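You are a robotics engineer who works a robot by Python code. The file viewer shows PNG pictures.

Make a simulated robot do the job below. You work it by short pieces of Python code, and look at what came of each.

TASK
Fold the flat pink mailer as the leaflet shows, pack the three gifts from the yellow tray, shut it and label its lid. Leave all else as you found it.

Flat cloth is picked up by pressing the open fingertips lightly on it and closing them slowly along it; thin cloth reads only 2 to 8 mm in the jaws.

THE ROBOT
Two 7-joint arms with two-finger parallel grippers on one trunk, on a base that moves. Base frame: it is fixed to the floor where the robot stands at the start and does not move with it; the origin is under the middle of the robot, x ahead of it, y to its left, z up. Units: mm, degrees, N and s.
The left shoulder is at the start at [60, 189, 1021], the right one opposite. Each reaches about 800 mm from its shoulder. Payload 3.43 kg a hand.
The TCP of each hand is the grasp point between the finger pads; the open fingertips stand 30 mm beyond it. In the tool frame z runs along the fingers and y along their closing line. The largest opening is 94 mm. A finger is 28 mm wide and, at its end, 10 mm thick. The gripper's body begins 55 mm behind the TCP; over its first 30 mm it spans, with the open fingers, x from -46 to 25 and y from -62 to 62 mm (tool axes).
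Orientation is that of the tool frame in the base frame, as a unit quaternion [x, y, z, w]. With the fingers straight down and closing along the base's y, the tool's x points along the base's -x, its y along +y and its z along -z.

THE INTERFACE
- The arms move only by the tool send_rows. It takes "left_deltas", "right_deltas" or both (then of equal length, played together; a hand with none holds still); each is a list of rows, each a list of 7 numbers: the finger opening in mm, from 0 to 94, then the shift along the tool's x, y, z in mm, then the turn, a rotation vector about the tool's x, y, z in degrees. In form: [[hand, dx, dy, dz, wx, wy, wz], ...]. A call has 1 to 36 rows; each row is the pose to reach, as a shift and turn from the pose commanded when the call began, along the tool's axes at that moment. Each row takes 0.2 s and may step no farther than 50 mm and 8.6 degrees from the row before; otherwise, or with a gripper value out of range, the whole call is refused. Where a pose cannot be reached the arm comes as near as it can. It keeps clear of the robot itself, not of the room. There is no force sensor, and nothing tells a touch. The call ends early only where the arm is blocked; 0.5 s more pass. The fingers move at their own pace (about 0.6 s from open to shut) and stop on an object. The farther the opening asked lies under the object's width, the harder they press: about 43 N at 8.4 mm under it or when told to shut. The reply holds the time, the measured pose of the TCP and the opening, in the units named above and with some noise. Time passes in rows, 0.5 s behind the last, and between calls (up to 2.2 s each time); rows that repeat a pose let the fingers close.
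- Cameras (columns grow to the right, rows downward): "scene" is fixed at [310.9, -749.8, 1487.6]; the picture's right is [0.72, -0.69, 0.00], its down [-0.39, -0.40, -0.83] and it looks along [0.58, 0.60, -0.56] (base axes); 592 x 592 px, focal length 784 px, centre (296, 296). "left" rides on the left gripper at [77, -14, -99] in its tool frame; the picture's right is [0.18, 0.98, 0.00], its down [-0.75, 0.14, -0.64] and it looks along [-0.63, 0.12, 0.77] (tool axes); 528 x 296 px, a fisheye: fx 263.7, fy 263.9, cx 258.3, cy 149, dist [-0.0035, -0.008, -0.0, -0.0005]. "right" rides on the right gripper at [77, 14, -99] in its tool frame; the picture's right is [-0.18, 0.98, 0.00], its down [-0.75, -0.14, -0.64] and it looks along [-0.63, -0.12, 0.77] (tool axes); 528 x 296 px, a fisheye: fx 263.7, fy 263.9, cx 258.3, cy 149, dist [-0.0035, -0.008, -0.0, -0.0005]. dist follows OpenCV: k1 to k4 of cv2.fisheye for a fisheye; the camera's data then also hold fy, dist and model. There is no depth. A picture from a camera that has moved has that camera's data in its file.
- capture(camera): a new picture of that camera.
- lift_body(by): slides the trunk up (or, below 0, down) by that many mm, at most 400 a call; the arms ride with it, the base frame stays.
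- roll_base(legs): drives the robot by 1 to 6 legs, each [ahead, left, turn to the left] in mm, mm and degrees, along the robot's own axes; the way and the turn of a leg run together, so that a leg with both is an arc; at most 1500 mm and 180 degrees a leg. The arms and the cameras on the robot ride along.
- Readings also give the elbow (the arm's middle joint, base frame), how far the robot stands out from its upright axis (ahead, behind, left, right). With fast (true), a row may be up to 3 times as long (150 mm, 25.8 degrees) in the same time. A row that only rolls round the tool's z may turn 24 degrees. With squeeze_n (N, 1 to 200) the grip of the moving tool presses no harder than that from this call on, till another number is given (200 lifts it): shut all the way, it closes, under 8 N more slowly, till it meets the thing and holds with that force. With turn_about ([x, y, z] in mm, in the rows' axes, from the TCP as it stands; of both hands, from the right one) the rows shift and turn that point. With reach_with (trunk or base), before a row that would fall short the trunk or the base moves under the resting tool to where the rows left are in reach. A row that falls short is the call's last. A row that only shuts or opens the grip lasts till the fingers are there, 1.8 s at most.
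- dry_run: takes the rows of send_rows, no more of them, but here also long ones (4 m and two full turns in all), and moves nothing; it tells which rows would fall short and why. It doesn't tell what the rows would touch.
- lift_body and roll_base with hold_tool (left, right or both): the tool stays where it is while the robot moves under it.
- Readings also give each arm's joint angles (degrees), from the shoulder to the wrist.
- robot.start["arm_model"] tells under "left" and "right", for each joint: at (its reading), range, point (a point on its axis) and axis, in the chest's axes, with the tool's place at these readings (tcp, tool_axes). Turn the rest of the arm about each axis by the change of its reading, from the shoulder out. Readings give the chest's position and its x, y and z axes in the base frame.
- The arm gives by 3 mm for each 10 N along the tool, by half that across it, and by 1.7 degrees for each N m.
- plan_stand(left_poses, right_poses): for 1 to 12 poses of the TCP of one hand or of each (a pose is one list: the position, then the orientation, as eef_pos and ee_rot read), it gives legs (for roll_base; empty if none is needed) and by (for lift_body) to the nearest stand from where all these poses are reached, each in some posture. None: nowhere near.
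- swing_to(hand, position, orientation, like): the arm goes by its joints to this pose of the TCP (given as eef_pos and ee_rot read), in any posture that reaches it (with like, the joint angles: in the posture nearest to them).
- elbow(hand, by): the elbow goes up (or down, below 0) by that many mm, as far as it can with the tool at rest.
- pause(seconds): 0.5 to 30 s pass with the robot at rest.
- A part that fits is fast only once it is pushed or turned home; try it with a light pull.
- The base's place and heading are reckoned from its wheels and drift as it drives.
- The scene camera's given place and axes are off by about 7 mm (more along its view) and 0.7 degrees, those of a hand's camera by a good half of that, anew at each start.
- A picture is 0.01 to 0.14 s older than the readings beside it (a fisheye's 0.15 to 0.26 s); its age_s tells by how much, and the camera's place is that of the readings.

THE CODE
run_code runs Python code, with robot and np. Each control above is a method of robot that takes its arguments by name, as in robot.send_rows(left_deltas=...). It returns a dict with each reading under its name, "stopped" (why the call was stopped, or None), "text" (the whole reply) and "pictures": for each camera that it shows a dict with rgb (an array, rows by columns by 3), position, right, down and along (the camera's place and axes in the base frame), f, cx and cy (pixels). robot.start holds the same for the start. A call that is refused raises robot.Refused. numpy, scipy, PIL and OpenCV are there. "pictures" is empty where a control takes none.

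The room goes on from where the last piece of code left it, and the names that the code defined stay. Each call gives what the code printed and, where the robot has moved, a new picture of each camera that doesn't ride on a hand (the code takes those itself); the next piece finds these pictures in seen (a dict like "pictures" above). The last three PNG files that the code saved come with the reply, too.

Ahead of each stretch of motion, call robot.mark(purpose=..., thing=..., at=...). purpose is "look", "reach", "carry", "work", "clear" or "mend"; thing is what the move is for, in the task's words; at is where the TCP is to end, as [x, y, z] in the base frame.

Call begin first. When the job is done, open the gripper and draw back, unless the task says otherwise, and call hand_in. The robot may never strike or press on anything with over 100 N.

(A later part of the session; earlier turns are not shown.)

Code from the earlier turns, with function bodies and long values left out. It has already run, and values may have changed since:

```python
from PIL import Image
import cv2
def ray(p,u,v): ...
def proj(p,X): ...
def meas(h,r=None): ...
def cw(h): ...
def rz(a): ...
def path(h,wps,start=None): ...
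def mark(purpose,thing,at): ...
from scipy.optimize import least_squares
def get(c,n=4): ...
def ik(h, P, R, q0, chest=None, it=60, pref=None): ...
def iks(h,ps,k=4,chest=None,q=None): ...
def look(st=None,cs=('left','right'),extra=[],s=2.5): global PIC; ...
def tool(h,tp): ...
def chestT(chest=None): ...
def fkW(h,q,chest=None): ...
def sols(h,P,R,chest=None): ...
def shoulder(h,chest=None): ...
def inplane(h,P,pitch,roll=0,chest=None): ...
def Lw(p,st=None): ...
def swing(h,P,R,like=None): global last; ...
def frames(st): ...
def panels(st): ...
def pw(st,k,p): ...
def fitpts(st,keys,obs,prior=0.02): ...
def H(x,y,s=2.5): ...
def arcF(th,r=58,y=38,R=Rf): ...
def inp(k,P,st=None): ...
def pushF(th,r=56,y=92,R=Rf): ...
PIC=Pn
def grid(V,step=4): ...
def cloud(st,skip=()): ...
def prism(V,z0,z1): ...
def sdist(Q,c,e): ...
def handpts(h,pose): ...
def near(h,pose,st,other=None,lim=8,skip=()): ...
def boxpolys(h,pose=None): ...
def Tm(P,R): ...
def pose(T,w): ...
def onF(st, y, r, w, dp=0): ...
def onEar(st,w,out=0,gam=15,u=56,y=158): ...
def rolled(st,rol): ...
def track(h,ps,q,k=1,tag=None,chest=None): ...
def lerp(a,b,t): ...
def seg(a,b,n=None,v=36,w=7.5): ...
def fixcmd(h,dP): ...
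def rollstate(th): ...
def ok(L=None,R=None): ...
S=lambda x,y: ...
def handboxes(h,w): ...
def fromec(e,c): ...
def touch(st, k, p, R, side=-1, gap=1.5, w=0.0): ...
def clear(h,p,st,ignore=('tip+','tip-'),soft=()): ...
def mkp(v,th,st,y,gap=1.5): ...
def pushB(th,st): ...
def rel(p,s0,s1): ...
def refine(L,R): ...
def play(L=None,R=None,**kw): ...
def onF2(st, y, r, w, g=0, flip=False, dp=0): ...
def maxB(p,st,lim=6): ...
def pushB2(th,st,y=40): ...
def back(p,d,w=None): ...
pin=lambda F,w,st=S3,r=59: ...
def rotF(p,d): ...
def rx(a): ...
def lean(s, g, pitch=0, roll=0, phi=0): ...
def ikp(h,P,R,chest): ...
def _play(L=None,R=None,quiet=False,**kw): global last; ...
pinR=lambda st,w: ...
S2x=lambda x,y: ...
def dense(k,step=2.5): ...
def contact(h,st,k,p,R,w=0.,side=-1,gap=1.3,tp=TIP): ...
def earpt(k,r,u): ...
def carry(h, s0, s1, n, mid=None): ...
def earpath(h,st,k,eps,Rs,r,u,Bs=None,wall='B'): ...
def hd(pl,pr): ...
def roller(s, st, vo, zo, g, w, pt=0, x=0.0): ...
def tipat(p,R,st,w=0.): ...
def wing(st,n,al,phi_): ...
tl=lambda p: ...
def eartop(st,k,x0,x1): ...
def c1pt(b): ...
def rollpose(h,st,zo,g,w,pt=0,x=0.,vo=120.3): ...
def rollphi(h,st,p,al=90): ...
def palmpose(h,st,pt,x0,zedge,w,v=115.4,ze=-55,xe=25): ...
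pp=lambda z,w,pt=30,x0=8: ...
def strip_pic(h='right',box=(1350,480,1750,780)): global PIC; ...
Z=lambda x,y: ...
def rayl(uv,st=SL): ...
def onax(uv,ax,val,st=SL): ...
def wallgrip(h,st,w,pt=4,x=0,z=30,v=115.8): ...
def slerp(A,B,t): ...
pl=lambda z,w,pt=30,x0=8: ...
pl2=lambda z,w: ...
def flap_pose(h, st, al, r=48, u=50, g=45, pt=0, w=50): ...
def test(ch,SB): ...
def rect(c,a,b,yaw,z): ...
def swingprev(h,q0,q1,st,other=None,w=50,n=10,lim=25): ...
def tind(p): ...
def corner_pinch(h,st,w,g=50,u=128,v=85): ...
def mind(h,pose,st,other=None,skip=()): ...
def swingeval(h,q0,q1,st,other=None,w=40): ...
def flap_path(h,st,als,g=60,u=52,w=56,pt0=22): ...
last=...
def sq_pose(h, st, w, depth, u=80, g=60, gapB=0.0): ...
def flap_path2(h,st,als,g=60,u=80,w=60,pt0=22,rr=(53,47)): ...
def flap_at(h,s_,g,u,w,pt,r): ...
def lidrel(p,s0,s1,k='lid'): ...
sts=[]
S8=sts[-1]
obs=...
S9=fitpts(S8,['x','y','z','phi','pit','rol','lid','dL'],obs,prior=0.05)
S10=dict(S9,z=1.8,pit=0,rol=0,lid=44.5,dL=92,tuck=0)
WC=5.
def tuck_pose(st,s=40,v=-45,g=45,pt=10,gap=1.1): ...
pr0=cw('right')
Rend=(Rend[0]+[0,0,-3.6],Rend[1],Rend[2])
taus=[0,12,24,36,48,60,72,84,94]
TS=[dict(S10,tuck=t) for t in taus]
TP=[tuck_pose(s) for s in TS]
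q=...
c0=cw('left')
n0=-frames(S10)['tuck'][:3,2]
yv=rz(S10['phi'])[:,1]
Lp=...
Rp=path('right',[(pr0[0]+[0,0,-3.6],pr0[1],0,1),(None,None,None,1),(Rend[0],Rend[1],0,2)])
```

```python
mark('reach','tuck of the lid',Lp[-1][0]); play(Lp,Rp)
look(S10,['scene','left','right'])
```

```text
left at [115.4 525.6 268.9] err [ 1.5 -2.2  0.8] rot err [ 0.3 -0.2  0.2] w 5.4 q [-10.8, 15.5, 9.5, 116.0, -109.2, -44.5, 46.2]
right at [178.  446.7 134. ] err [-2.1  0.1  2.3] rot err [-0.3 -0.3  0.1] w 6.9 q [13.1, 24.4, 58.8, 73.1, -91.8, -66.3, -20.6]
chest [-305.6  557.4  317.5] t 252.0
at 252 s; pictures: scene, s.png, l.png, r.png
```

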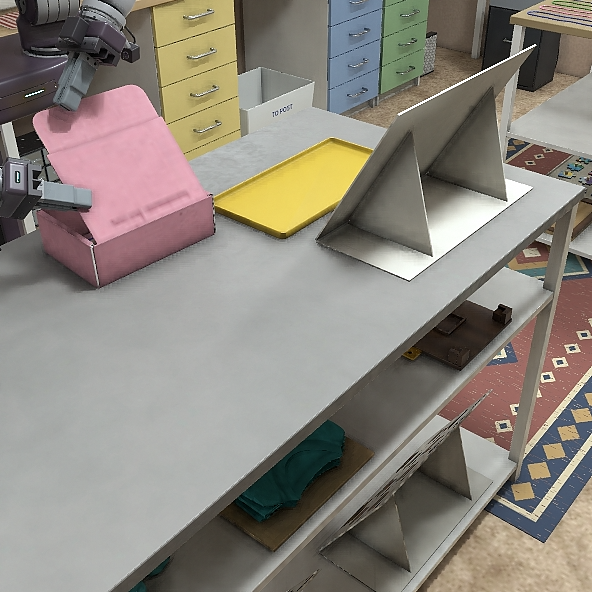

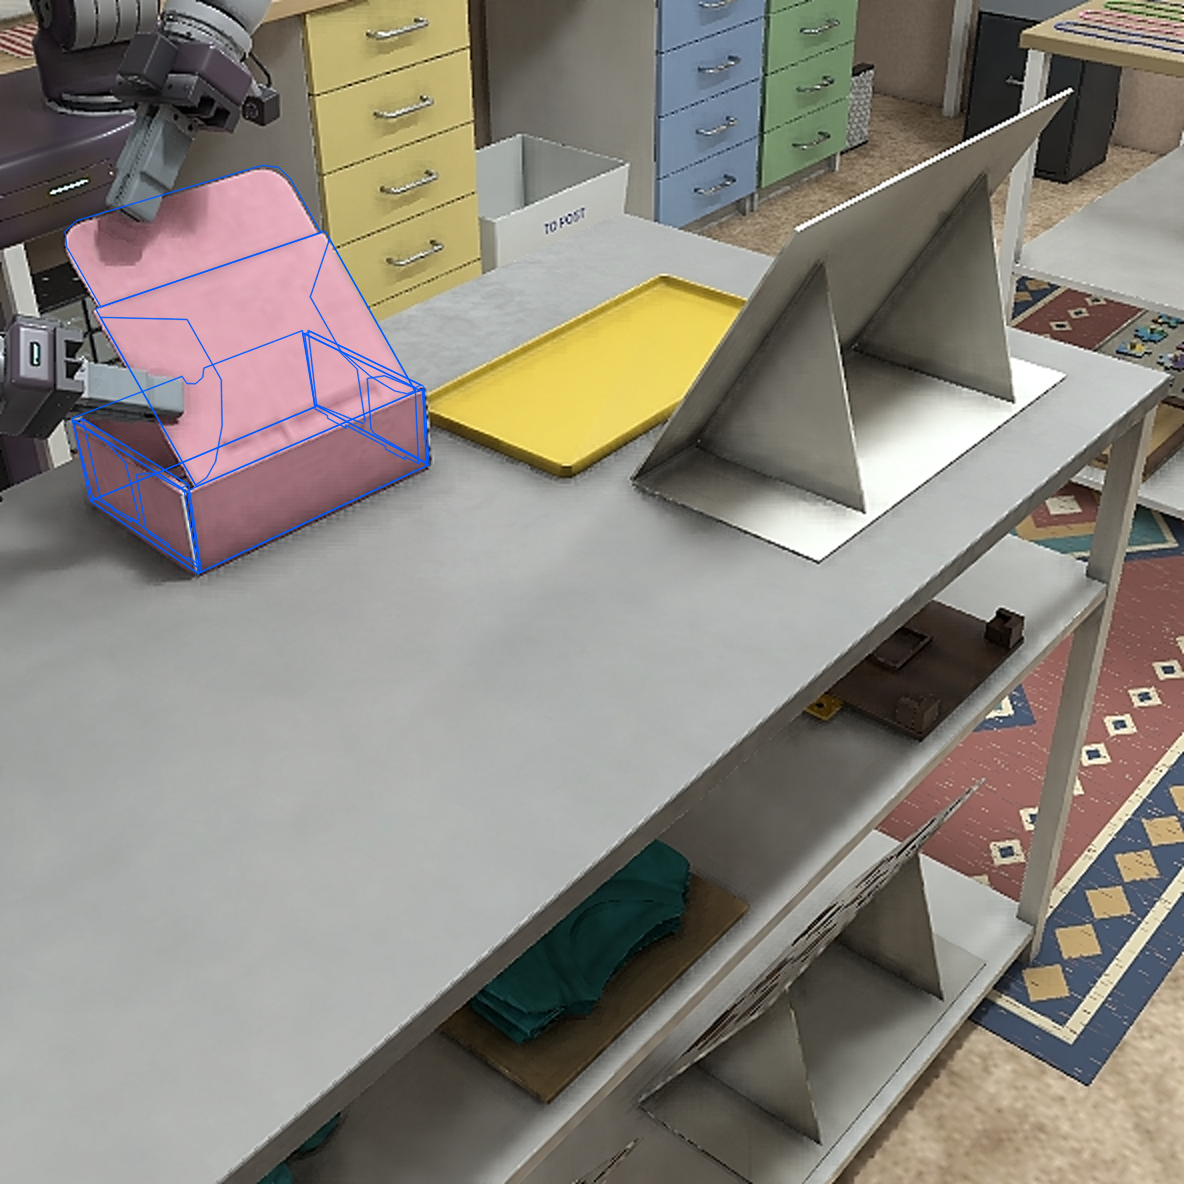

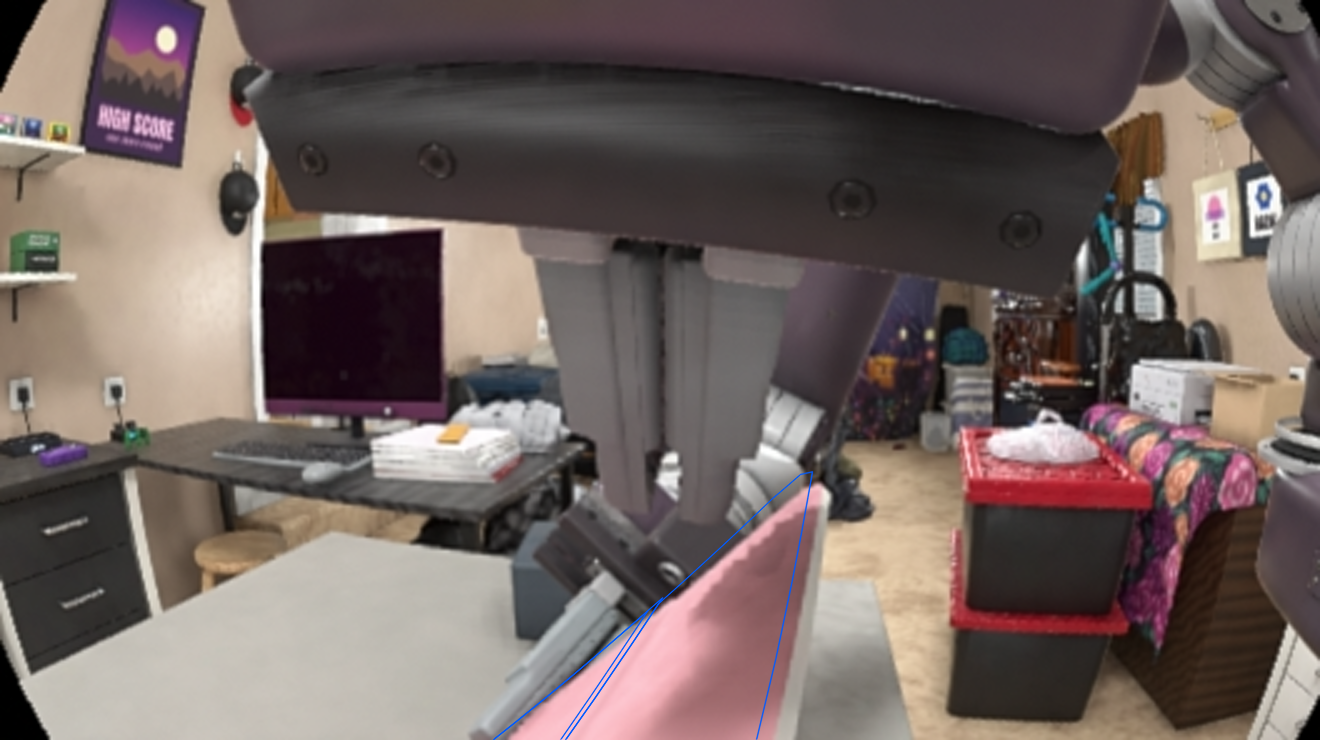

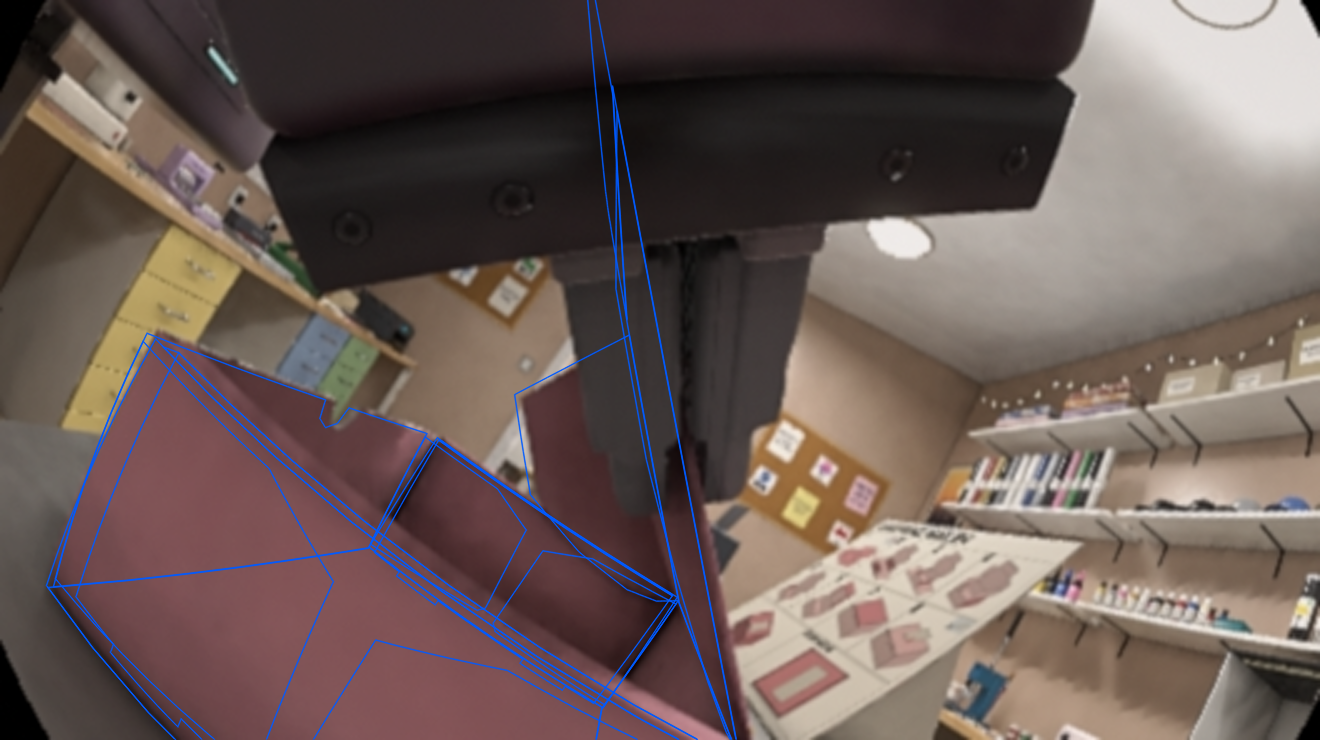

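```python
def zoom(p,box,name,s=8,gam=0.6):
    im=p['rgb'][::-1,::-1] if p.get('model')=='fisheye' else p['rgb']
    x0,y0,x1,y1=box; c=im[y0:y1,x0:x1].astype(float); lo,hi=np.percentile(c,0.5),np.percentile(c,97)
    c=(np.clip((c-lo)/(hi-lo),0,1)**gam*255).astype(np.uint8); Image.fromarray(cv2.resize(c,None,fx=s,fy=s,interpolation=cv2.INTER_CUBIC)).save(name)
zoom(get('right',12),(170,140,300,280),'z.png',s=7)
```

```text
at 252 s; pictures: z.png
```

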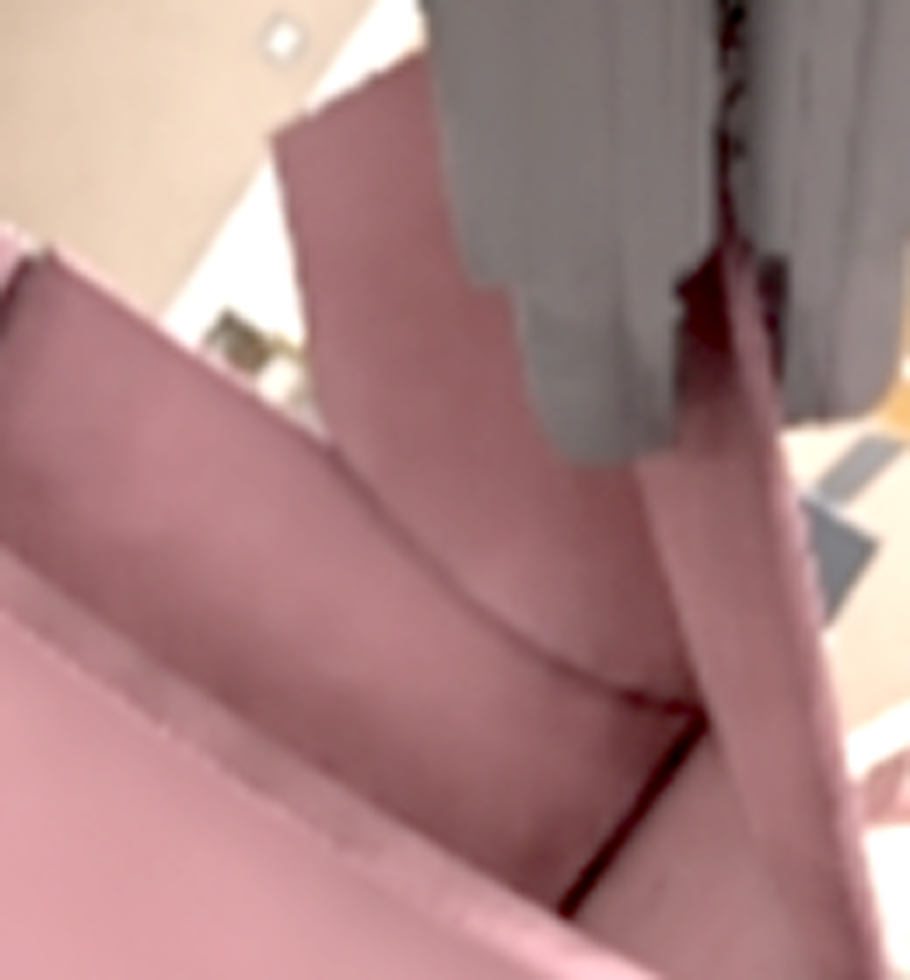

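```python
S10['lid']=45.3; S10['dL']=90
TS=[dict(S10,tuck=t) for t in taus]; TP=[tuck_pose(s) for s in TS]; TP=[(p[0]+[-1.2,0,-0.6],p[1],p[2]) for p in TP]
if ok(TP):
    mark('work','tuck of the lid',TP[-1][0]); play(TP)
look(TS[-1],['scene','left','right'])
```

```text
left at [ 89.7 527.3 189.3] err [ 0.3 -2.3  2.1] rot err [-0.2  0.1 -0.1] w 5.3 q [-11.2, 20.3, 18.8, 119.3, -90.1, -41.8, 20.7]
right at [179.  444.5 132.4] err [-1.1 -2.   0.7] rot err [-0.1 -0.9  0.3] w 7.0 q [13.2, 24.3, 61.6, 70.0, -91.7, -66.8, -20.7]
chest [-305.3  556.6  321. ] t 254.2
at 254 s; pictures: scene, s.png, l.png, r.png
```

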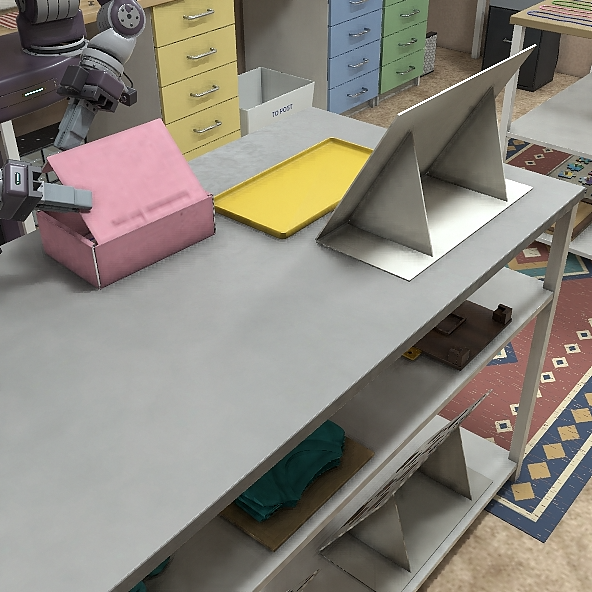

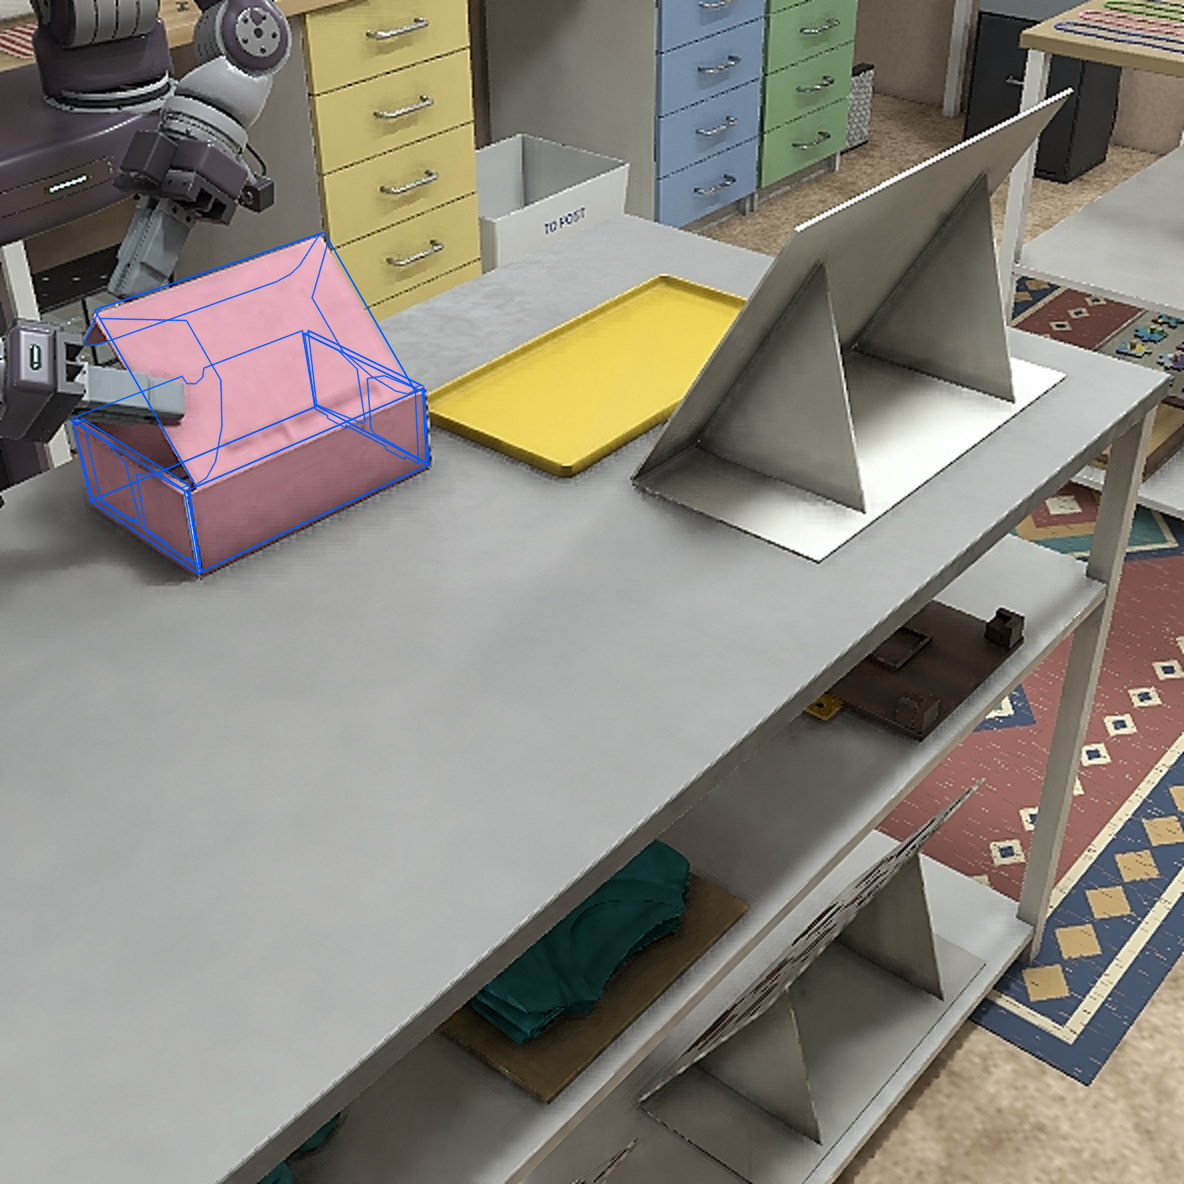

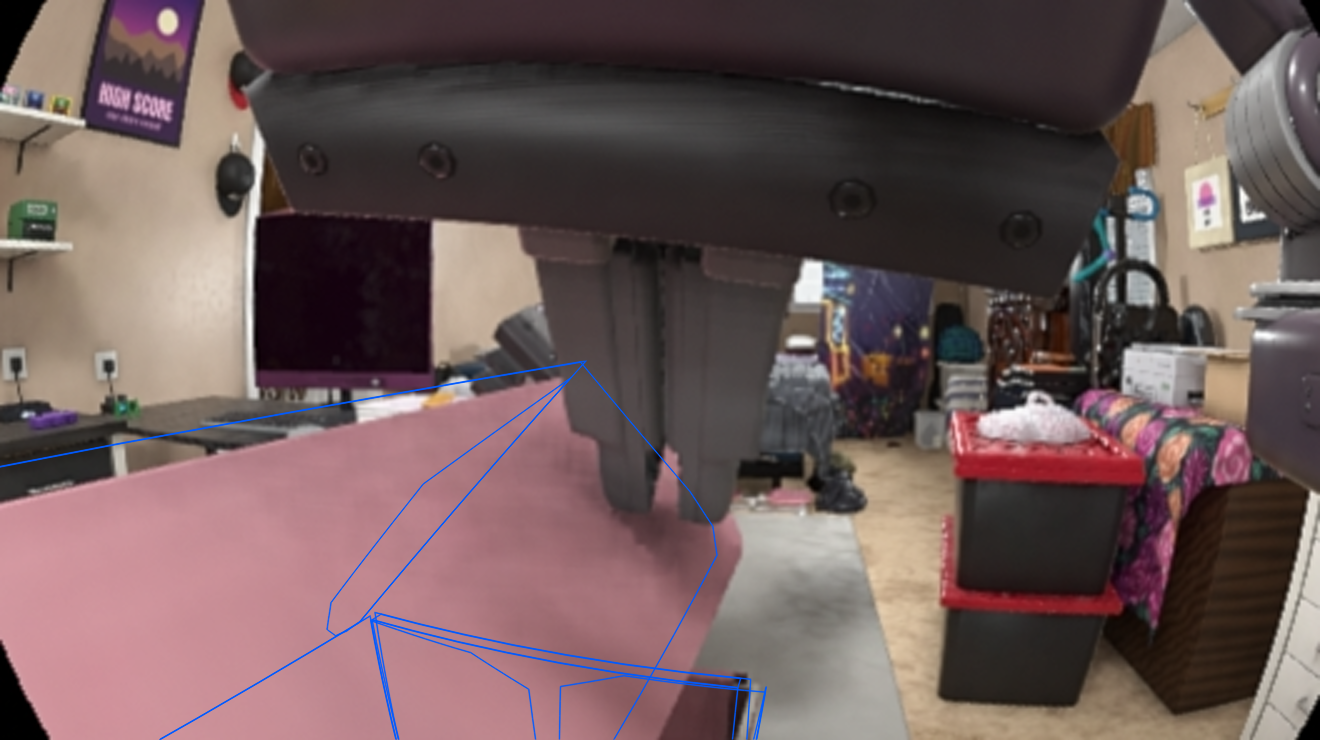

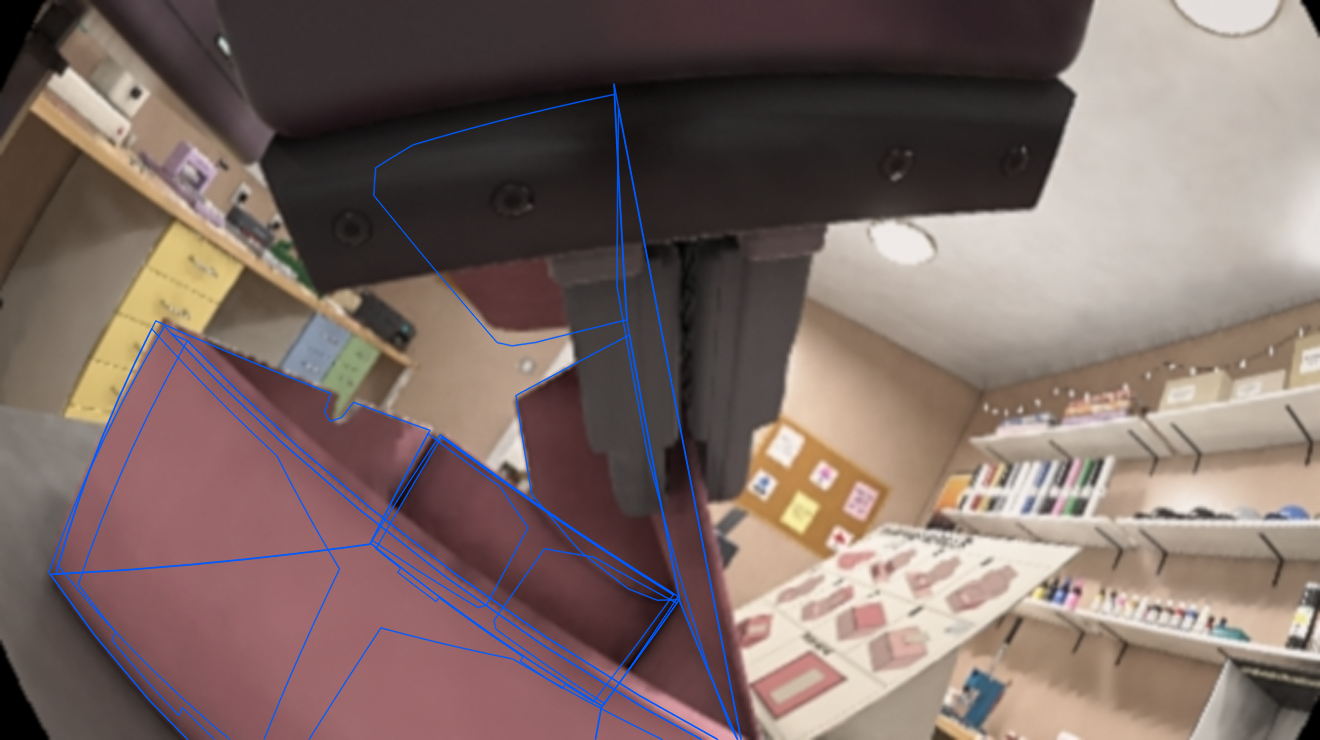

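```python
def fit2(st,keys,obs,lines=[],prior=0.05):
    # lines: (cam,panel,p0,p1,uv): pixel uv lies on the edge p0-p1
    v0=np.array([st.get(k,0.) for k in keys],float)
    def rs(v):
        s=dict(st); s.update(zip(keys,v)); Fr=frames(s); W_=lambda k,p:Fr[k][:3,:3]@np.array([*p,0.][:3],float)+Fr[k][:3,3]
        r=[proj(PIC[c],W_(k,p))[0]-uv for c,k,p,uv in obs]
        for c,k,p0,p1,uv in lines:
            o,d=ray(PIC[c],*uv); a,b=W_(k,p0),W_(k,p1); n=np.cross(a-o,b-o); n/=np.linalg.norm(n); r.append(np.array([n@d/np.linalg.norm(d)*PIC[c]['f'],0]))
        return np.concatenate(r+[(v-v0)*prior])
    o=least_squares(rs,v0,loss='soft_l1'); s=dict(st); s.update(zip(keys,[round(float(a),1) for a in o.x]))
    print({k:s[k] for k in keys},'res',np.linalg.norm(o.fun[:2*(len(obs)+len(lines))].reshape(-1,2),axis=1).round(1)); return s
obs=[('scene','lid',(307.5,-108.5),S2x(94,315)),('scene','base',(78.75,-118.5),S2x(200,576)),('scene','oR',(-78.75,-194.5),S2x(70,421)),('scene','base',(78.75,118.5),S2x(431,465)),('scene','lid',(307.5,108.5),S2x(322,238)),
('right','F',(-143,0),H(337,420)),('right','oR',(-78.75,-194.5),H(163,320)),('right','tuck',(376.5,86),H(489,322)),('left','tuck',(376.5,-86),H(741,552)),('left','oR',(-78.75,-194.5),H(746,675))]
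lines=[('left','tuck',(307.5,-100,-1),(307.5,100,-1),H(0,508)),('left','tuck',(307.5,-100,-1),(307.5,100,-1),H(555,379)),('left','tuck',(376.5,-80),(376.5,80),H(665,740))]
S11=fit2(TS[-1],['x','y','phi','lid','tuck'],obs,lines)
P,R,w=meas('left'); print('left corner on tuck',inp('tuck',P+R@np.array([14,12.5,30]),S11)-[307.5,0,0])
P,R,w=meas('right'); print('right',inp('lid',P+R@np.array([-14,0,30]),S11)-[153.7,-108.5,0])
look(S11,['left','right'])
```

```text
{'x': 164.7, 'y': 557.8, 'phi': -4.4, 'lid': 47.4, 'tuck': 86.2} res [1.3 1.5 1.  1.7 1.5 3.1 3.9 4.2 1.4 0.7 0.5 0.5 0.3]
left corner on tuck [ 34.7 -45.8   0.6]
right [78.3 29.6  1.5]
at 254 s; pictures: l.png, r.png
```

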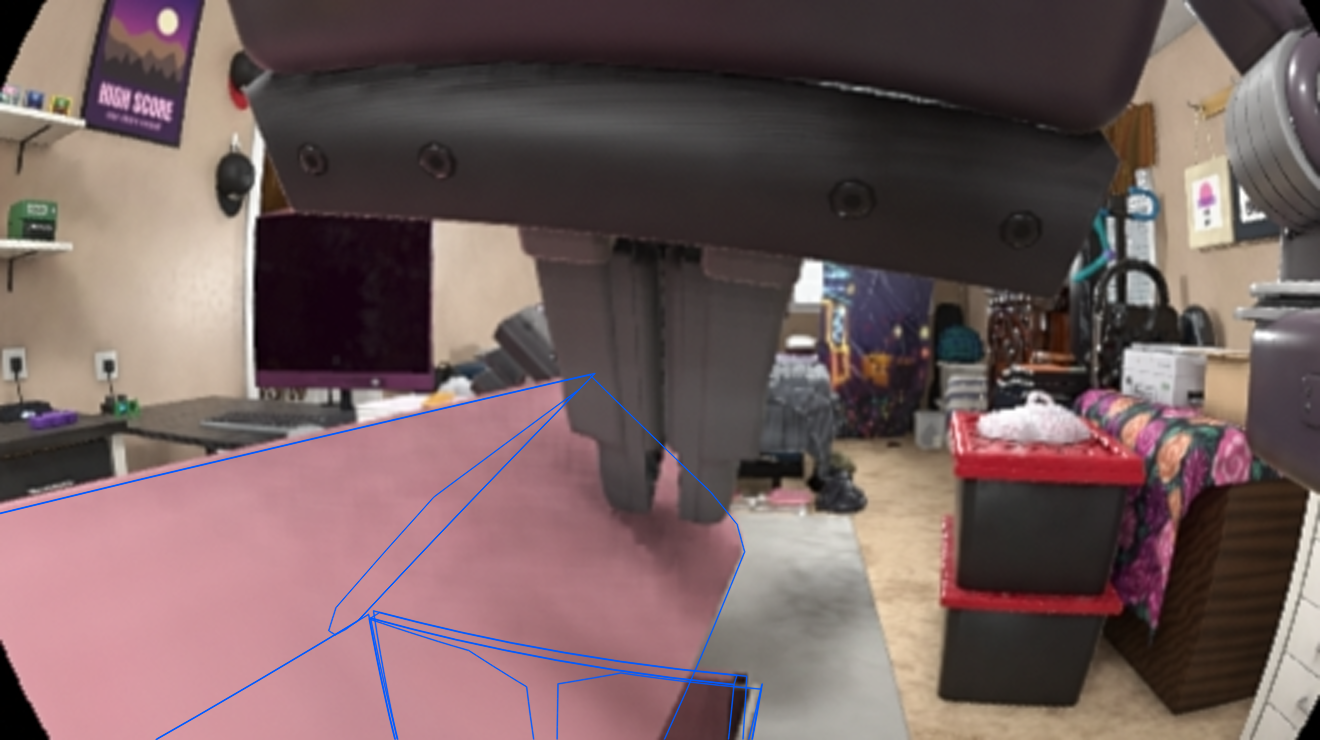

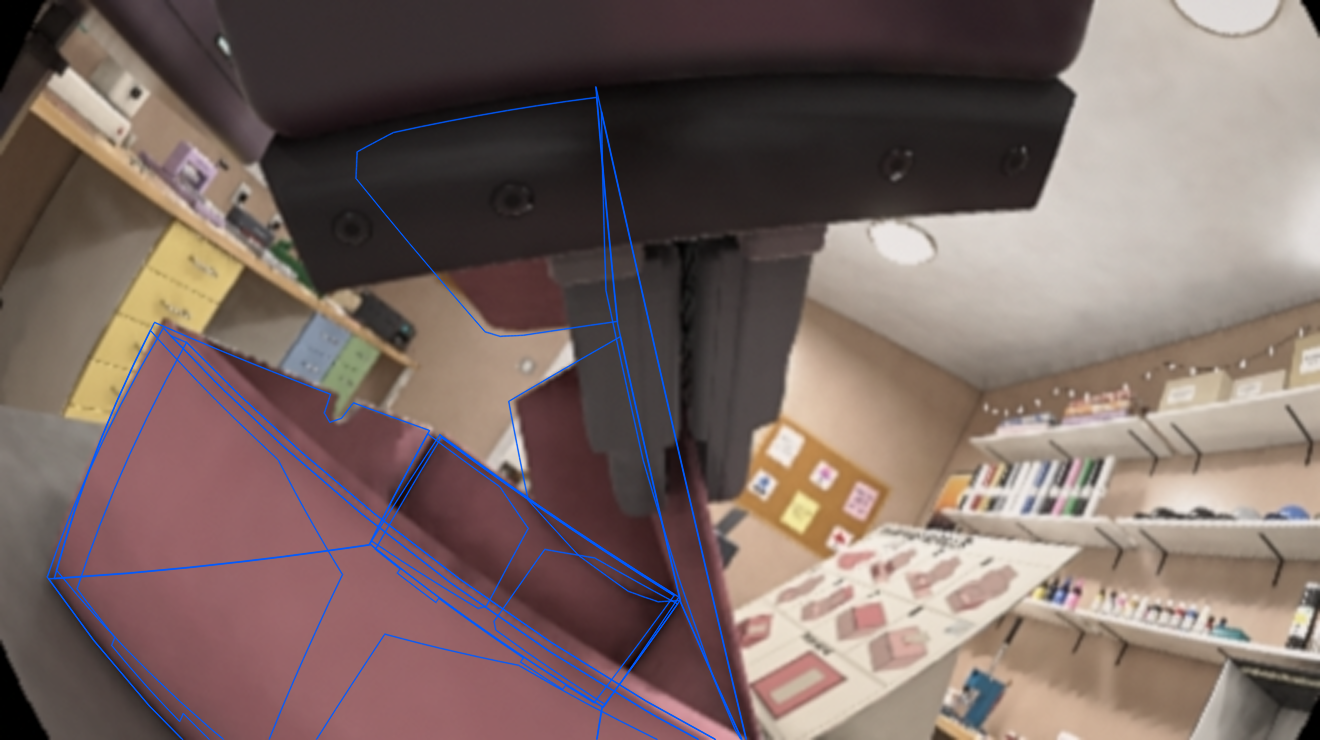

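```python
pr0=cw('right'); Fl=frames(S11)['lid']; nl=Fl[:3,2]; yl=Fl[:3,1]
arc=[165,152,138,122,105,90]; ws=[]; Rp=[]; RS=[]
for al in arc:
    dA=max(2.6,30*np.sin(np.radians(al))+1.3)+1.0   # inner face of the front finger over the lid's mid-plane
    gB=float(np.interp(al,[90,122,165],[6,2,0.3])); w=dA+1.05+gB
    c=(dA-1.05-gB)/2-2.35; out=30*(1+np.cos(np.radians(al)))
    Rp.append([pr0[0]+nl*c-yl*out,pr0[1],w]); ws.append(w); RS.append(dict(S11,dR=al))
ws2=[(a+b)/2 for a,b in zip([7]+ws[:-1],ws)]; ws2[0]=11
Rp=[(p[0],p[1],w) for p,w in zip(Rp,ws2)]; print(np.round(ws,1),np.round(ws2,1))
S12=dict(S11,dR=92)
RB=lean(-1,60,-4,-90,S11['phi']); PB=contact('right',S12,'B',(78.75+56,-42),RB,WC,side=-1,gap=1.1+1.0)
e=Rp[-1]; xv=rz(S11['phi'])[:,0]
R2=path('right',[(e[0]-yl*20+[0,0,4],e[1],36,1),(e[0]-yl*38+xv*30+[0,0,-2],slerp(e[1],RB,0.3),15,2),(PB[0]-yl*55+xv*14+[0,0,22],slerp(e[1],RB,0.8),WC,3),(PB[0]-yl*8+xv*8+[0,0,4],RB,WC,2),(PB[0],RB,WC,1)],start=e)
for p,s in zip(Rp+R2,RS+[S12]*len(R2)): print(p[0].round(),round(p[2]),near('right',p,s,cw('left'),lim=8))
iks('right',Rp+R2,4); print(ok(None,Rp+R2))
```

```text
[11.4 18.2 24.8 30.8 36.5 39.3] [11.  14.8 21.5 27.8 33.6 37.9]
[179. 446. 130.] 11 tip+/lid:7 fin+/lid:6 tip-/lid:1 fin-/lid:4 tip+/dR:1 fin+/dR:5 tip-/dR:2 fin-/dR:4
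[176. 443. 128.] 15 tip-/lid:0 fin-/lid:3 tip+/dR:-1 tip-/dR:1 fin-/dR:3
[174. 439. 126.] 22 tip-/lid:1 fin-/lid:4 tip+/dR:-1 tip-/dR:1 fin-/dR:4
[172. 433. 125.] 28 tip-/lid:1 tip+/dR:-1 tip-/dR:2
[171. 425. 124.] 34 tip-/lid:4 tip+/dR:-0 tip-/dR:4
[171. 417. 124.] 38 tip-/lid:7 tip+/oR:7 tip+/sR:7 tip+/dR:-0 tip-/dR:7
[169. 397. 128.] 36 
[183. 387. 125.] 26 
[198. 377. 122.] 15 
[222. 393. 113.] 12 
[245. 410. 104.] 8 tip+/B:4 tip+/eBR:6 tip+/oR:3 tip+/sR:6
[269. 426.  94.] 5 
[268. 450.  85.] 5 
[267. 474.  76.] 5 
[259. 482.  72.] 5 tip+/B:5 fin+/B:2 tip+/lid:6 fin+/lid:2 body/lid:7 fin+/dR:6 body/dR:7
right 3 [172. 433. 125.] [ 15.  42.  29.  95. -90. -67. -31.] 0.0
right 7 [183. 387. 125.] [  21.   46.   25.   89. -101.  -68.  -17.] 0.0
right 11 [269. 426.  94.] [  11.   64.   25.   46. -117.  -75.   39.] 0.0
right 14 [259. 482.  72.] [   5.   64.   35.   34. -117.  -75.   51.] 0.0
True
at 254 s; pictures: scene
```

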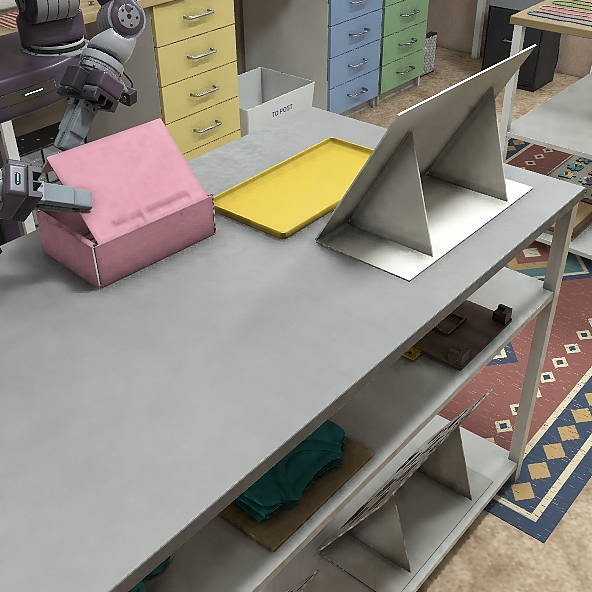

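```python
R2=path('right',[(e[0]-yl*20+[0,0,4],e[1],36,1),(e[0]-yl*40+xv*35+[0,0,0],slerp(e[1],RB,0.3),15,2),(PB[0]-yl*68+xv*22+[0,0,26],slerp(e[1],RB,0.85),WC,3),(PB[0]-yl*4+xv*13+[0,0,1],RB,WC,3)],start=e)
wr=[near('right',p,S12,cw('left'),lim=8) for p in R2]; print(wr)
if not any(wr) and ok(None,Rp+R2):
    mark('reach','back wall of the mailer',R2[-1][0]); play(None,Rp+R2)
look(S12,['scene','left','right'])
```

```text
['', '', '', '', '', '', '', '', '']
left at [ 89.4 527.7 188.2] err [ 0. -2.  1.] rot err [0.2 0.2 0.2] w 5.3 q [-11.3, 20.2, 18.9, 119.5, -90.0, -41.5, 20.8]
right at [270.4 476.9  74.7] err [-1.7 -0.5  1.4] rot err [-0.1 -0.1 -0.1] w 3.8 q [5.6, 68.4, 23.9, 41.0, -117.2, -74.9, 50.5]
chest [-303.7  556.3  320.1] t 257.9
at 258 s; pictures: scene, s.png, l.png, r.png
```

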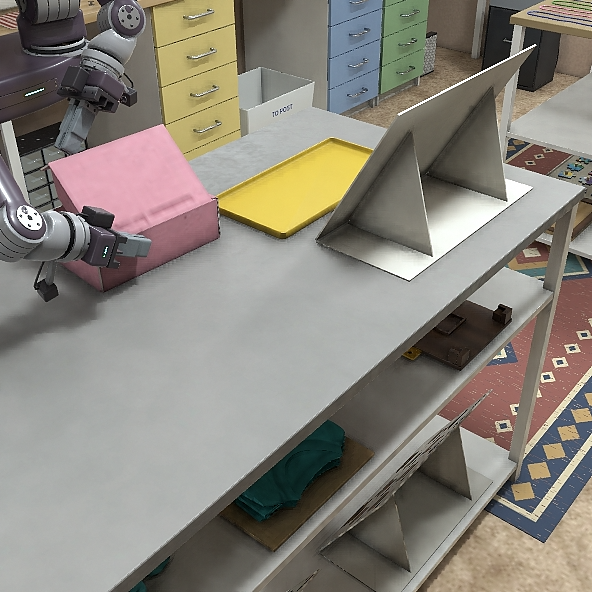

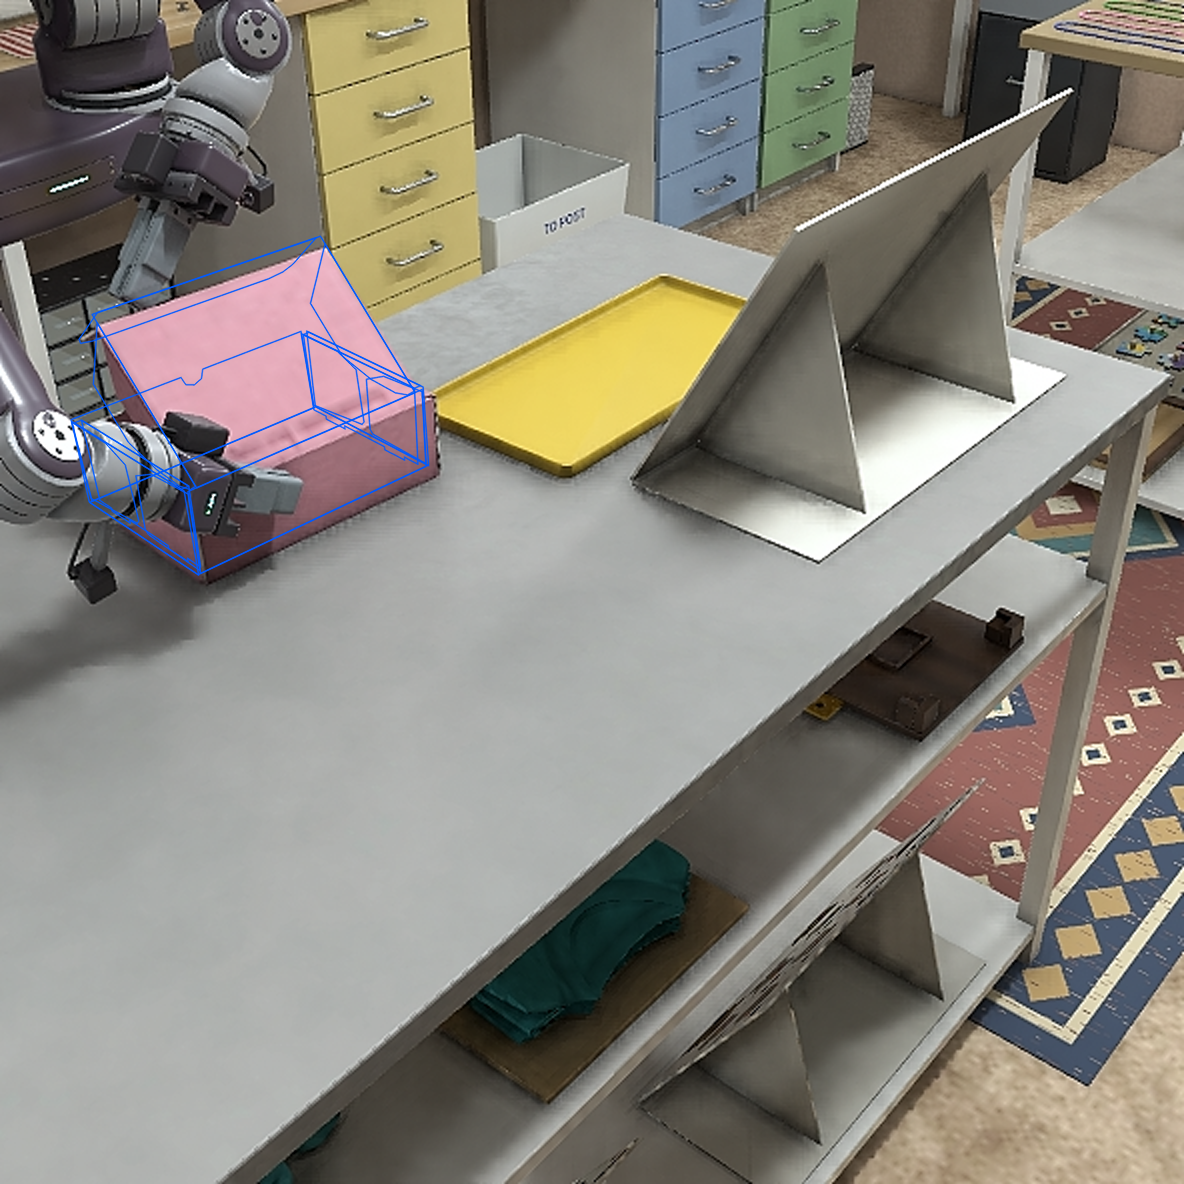

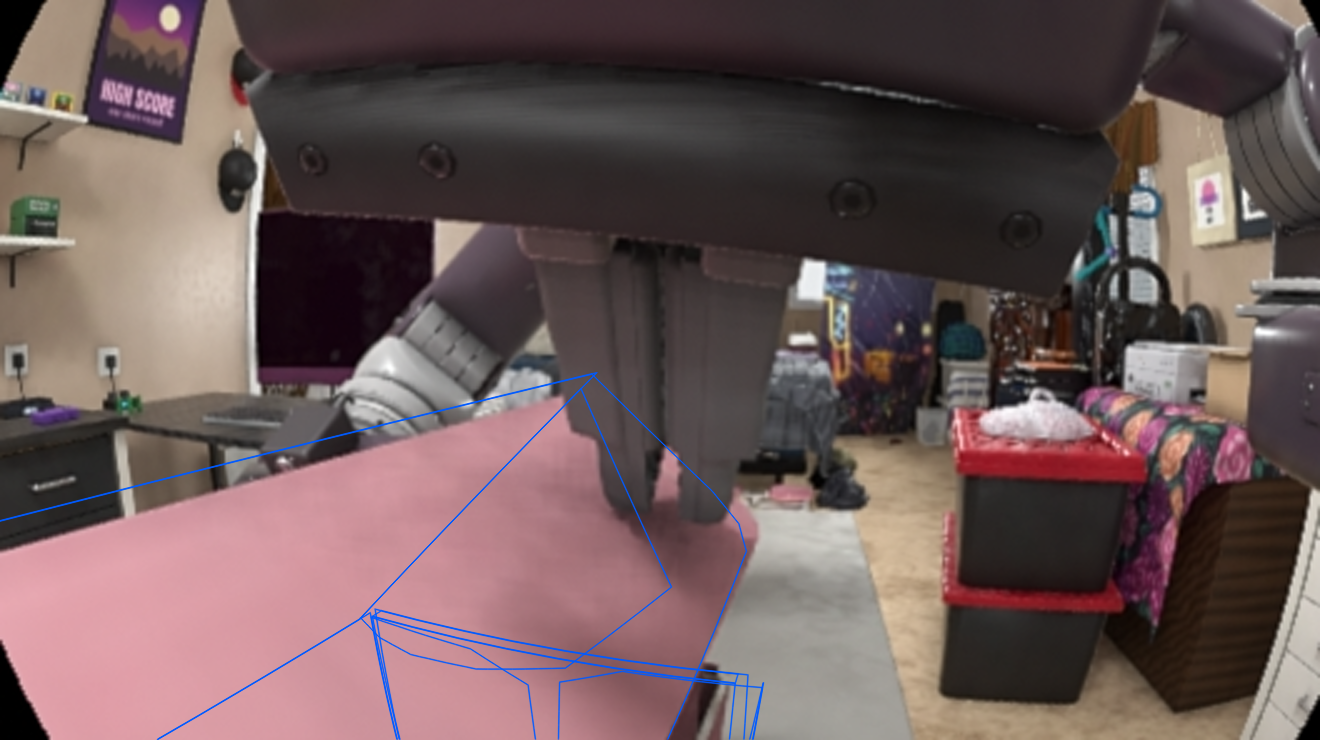

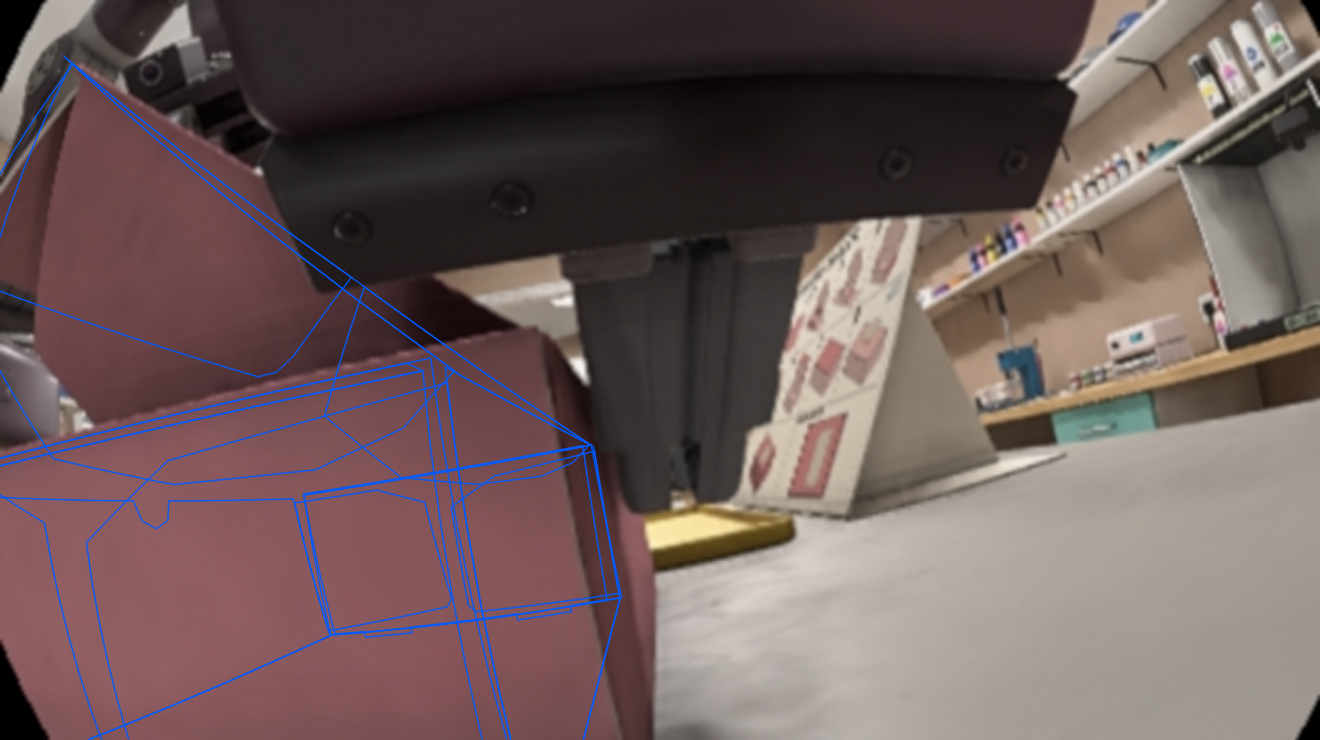

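```python
obs=[('scene','lid',(307.5,-108.5),S2x(99,328)),('scene','base',(78.75,-118.5),S2x(208,583)),('scene','base',(78.75,118.5),S2x(439,472)),('scene','lid',(307.5,108.5),S2x(326,249)),('scene','B',(153.7,116.2),S2x(433,395)),
('right','oR',(78.75,-194.5,-1),H(536,329)),('right','dR',(300,-108.5),H(82,72)),('right','dR',(278,-175),H(35,345)),('left','tuck',(376.5,-86),H(757,535)),('left','oR',(-78.75,-194.5),H(712,664))]
lines=[('left','tuck',(307.5,-100,-1),(307.5,100,-1),H(0,549)),('left','tuck',(307.5,-100,-1),(307.5,100,-1),H(558,397)),('left','tuck',(376.5,-80),(376.5,80),H(668,740)),('right','oR',(78,-195.5,-1),(-78,-195.5,-1),H(0,450))]
S13=fit2(dict(S12,x=177,lid=52,tuck=74),['x','y','phi','lid','tuck','dR'],obs,lines)
P,R,w=meas('left'); print('left corner on tuck',inp('tuck',P+R@np.array([14,12.5,30]),S13)-[307.5,0,0])
print(near('right',meas('right'),S13,lim=8))
look(S13,['scene','left','right'])
```

```text
{'x': 179.6, 'y': 555.2, 'phi': -4.2, 'lid': 51.3, 'tuck': 68.6, 'dR': 104.7} res [0.8 0.3 0.7 0.8 0.4 1.7 0.9 2.9 2.7 3.7 5.8 0.5 1.1 0.1]
left corner on tuck [ 37.9 -43.5  -1. ]
tip+/B:2 fin+/B:-1 tip+/lid:2 fin+/lid:-1 fin+/eBR:8 fin+/oR:6 fin+/sR:6 fin+/iR:6 fin+/dR:2
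at 258 s; pictures: s.png, l.png, r.png
```

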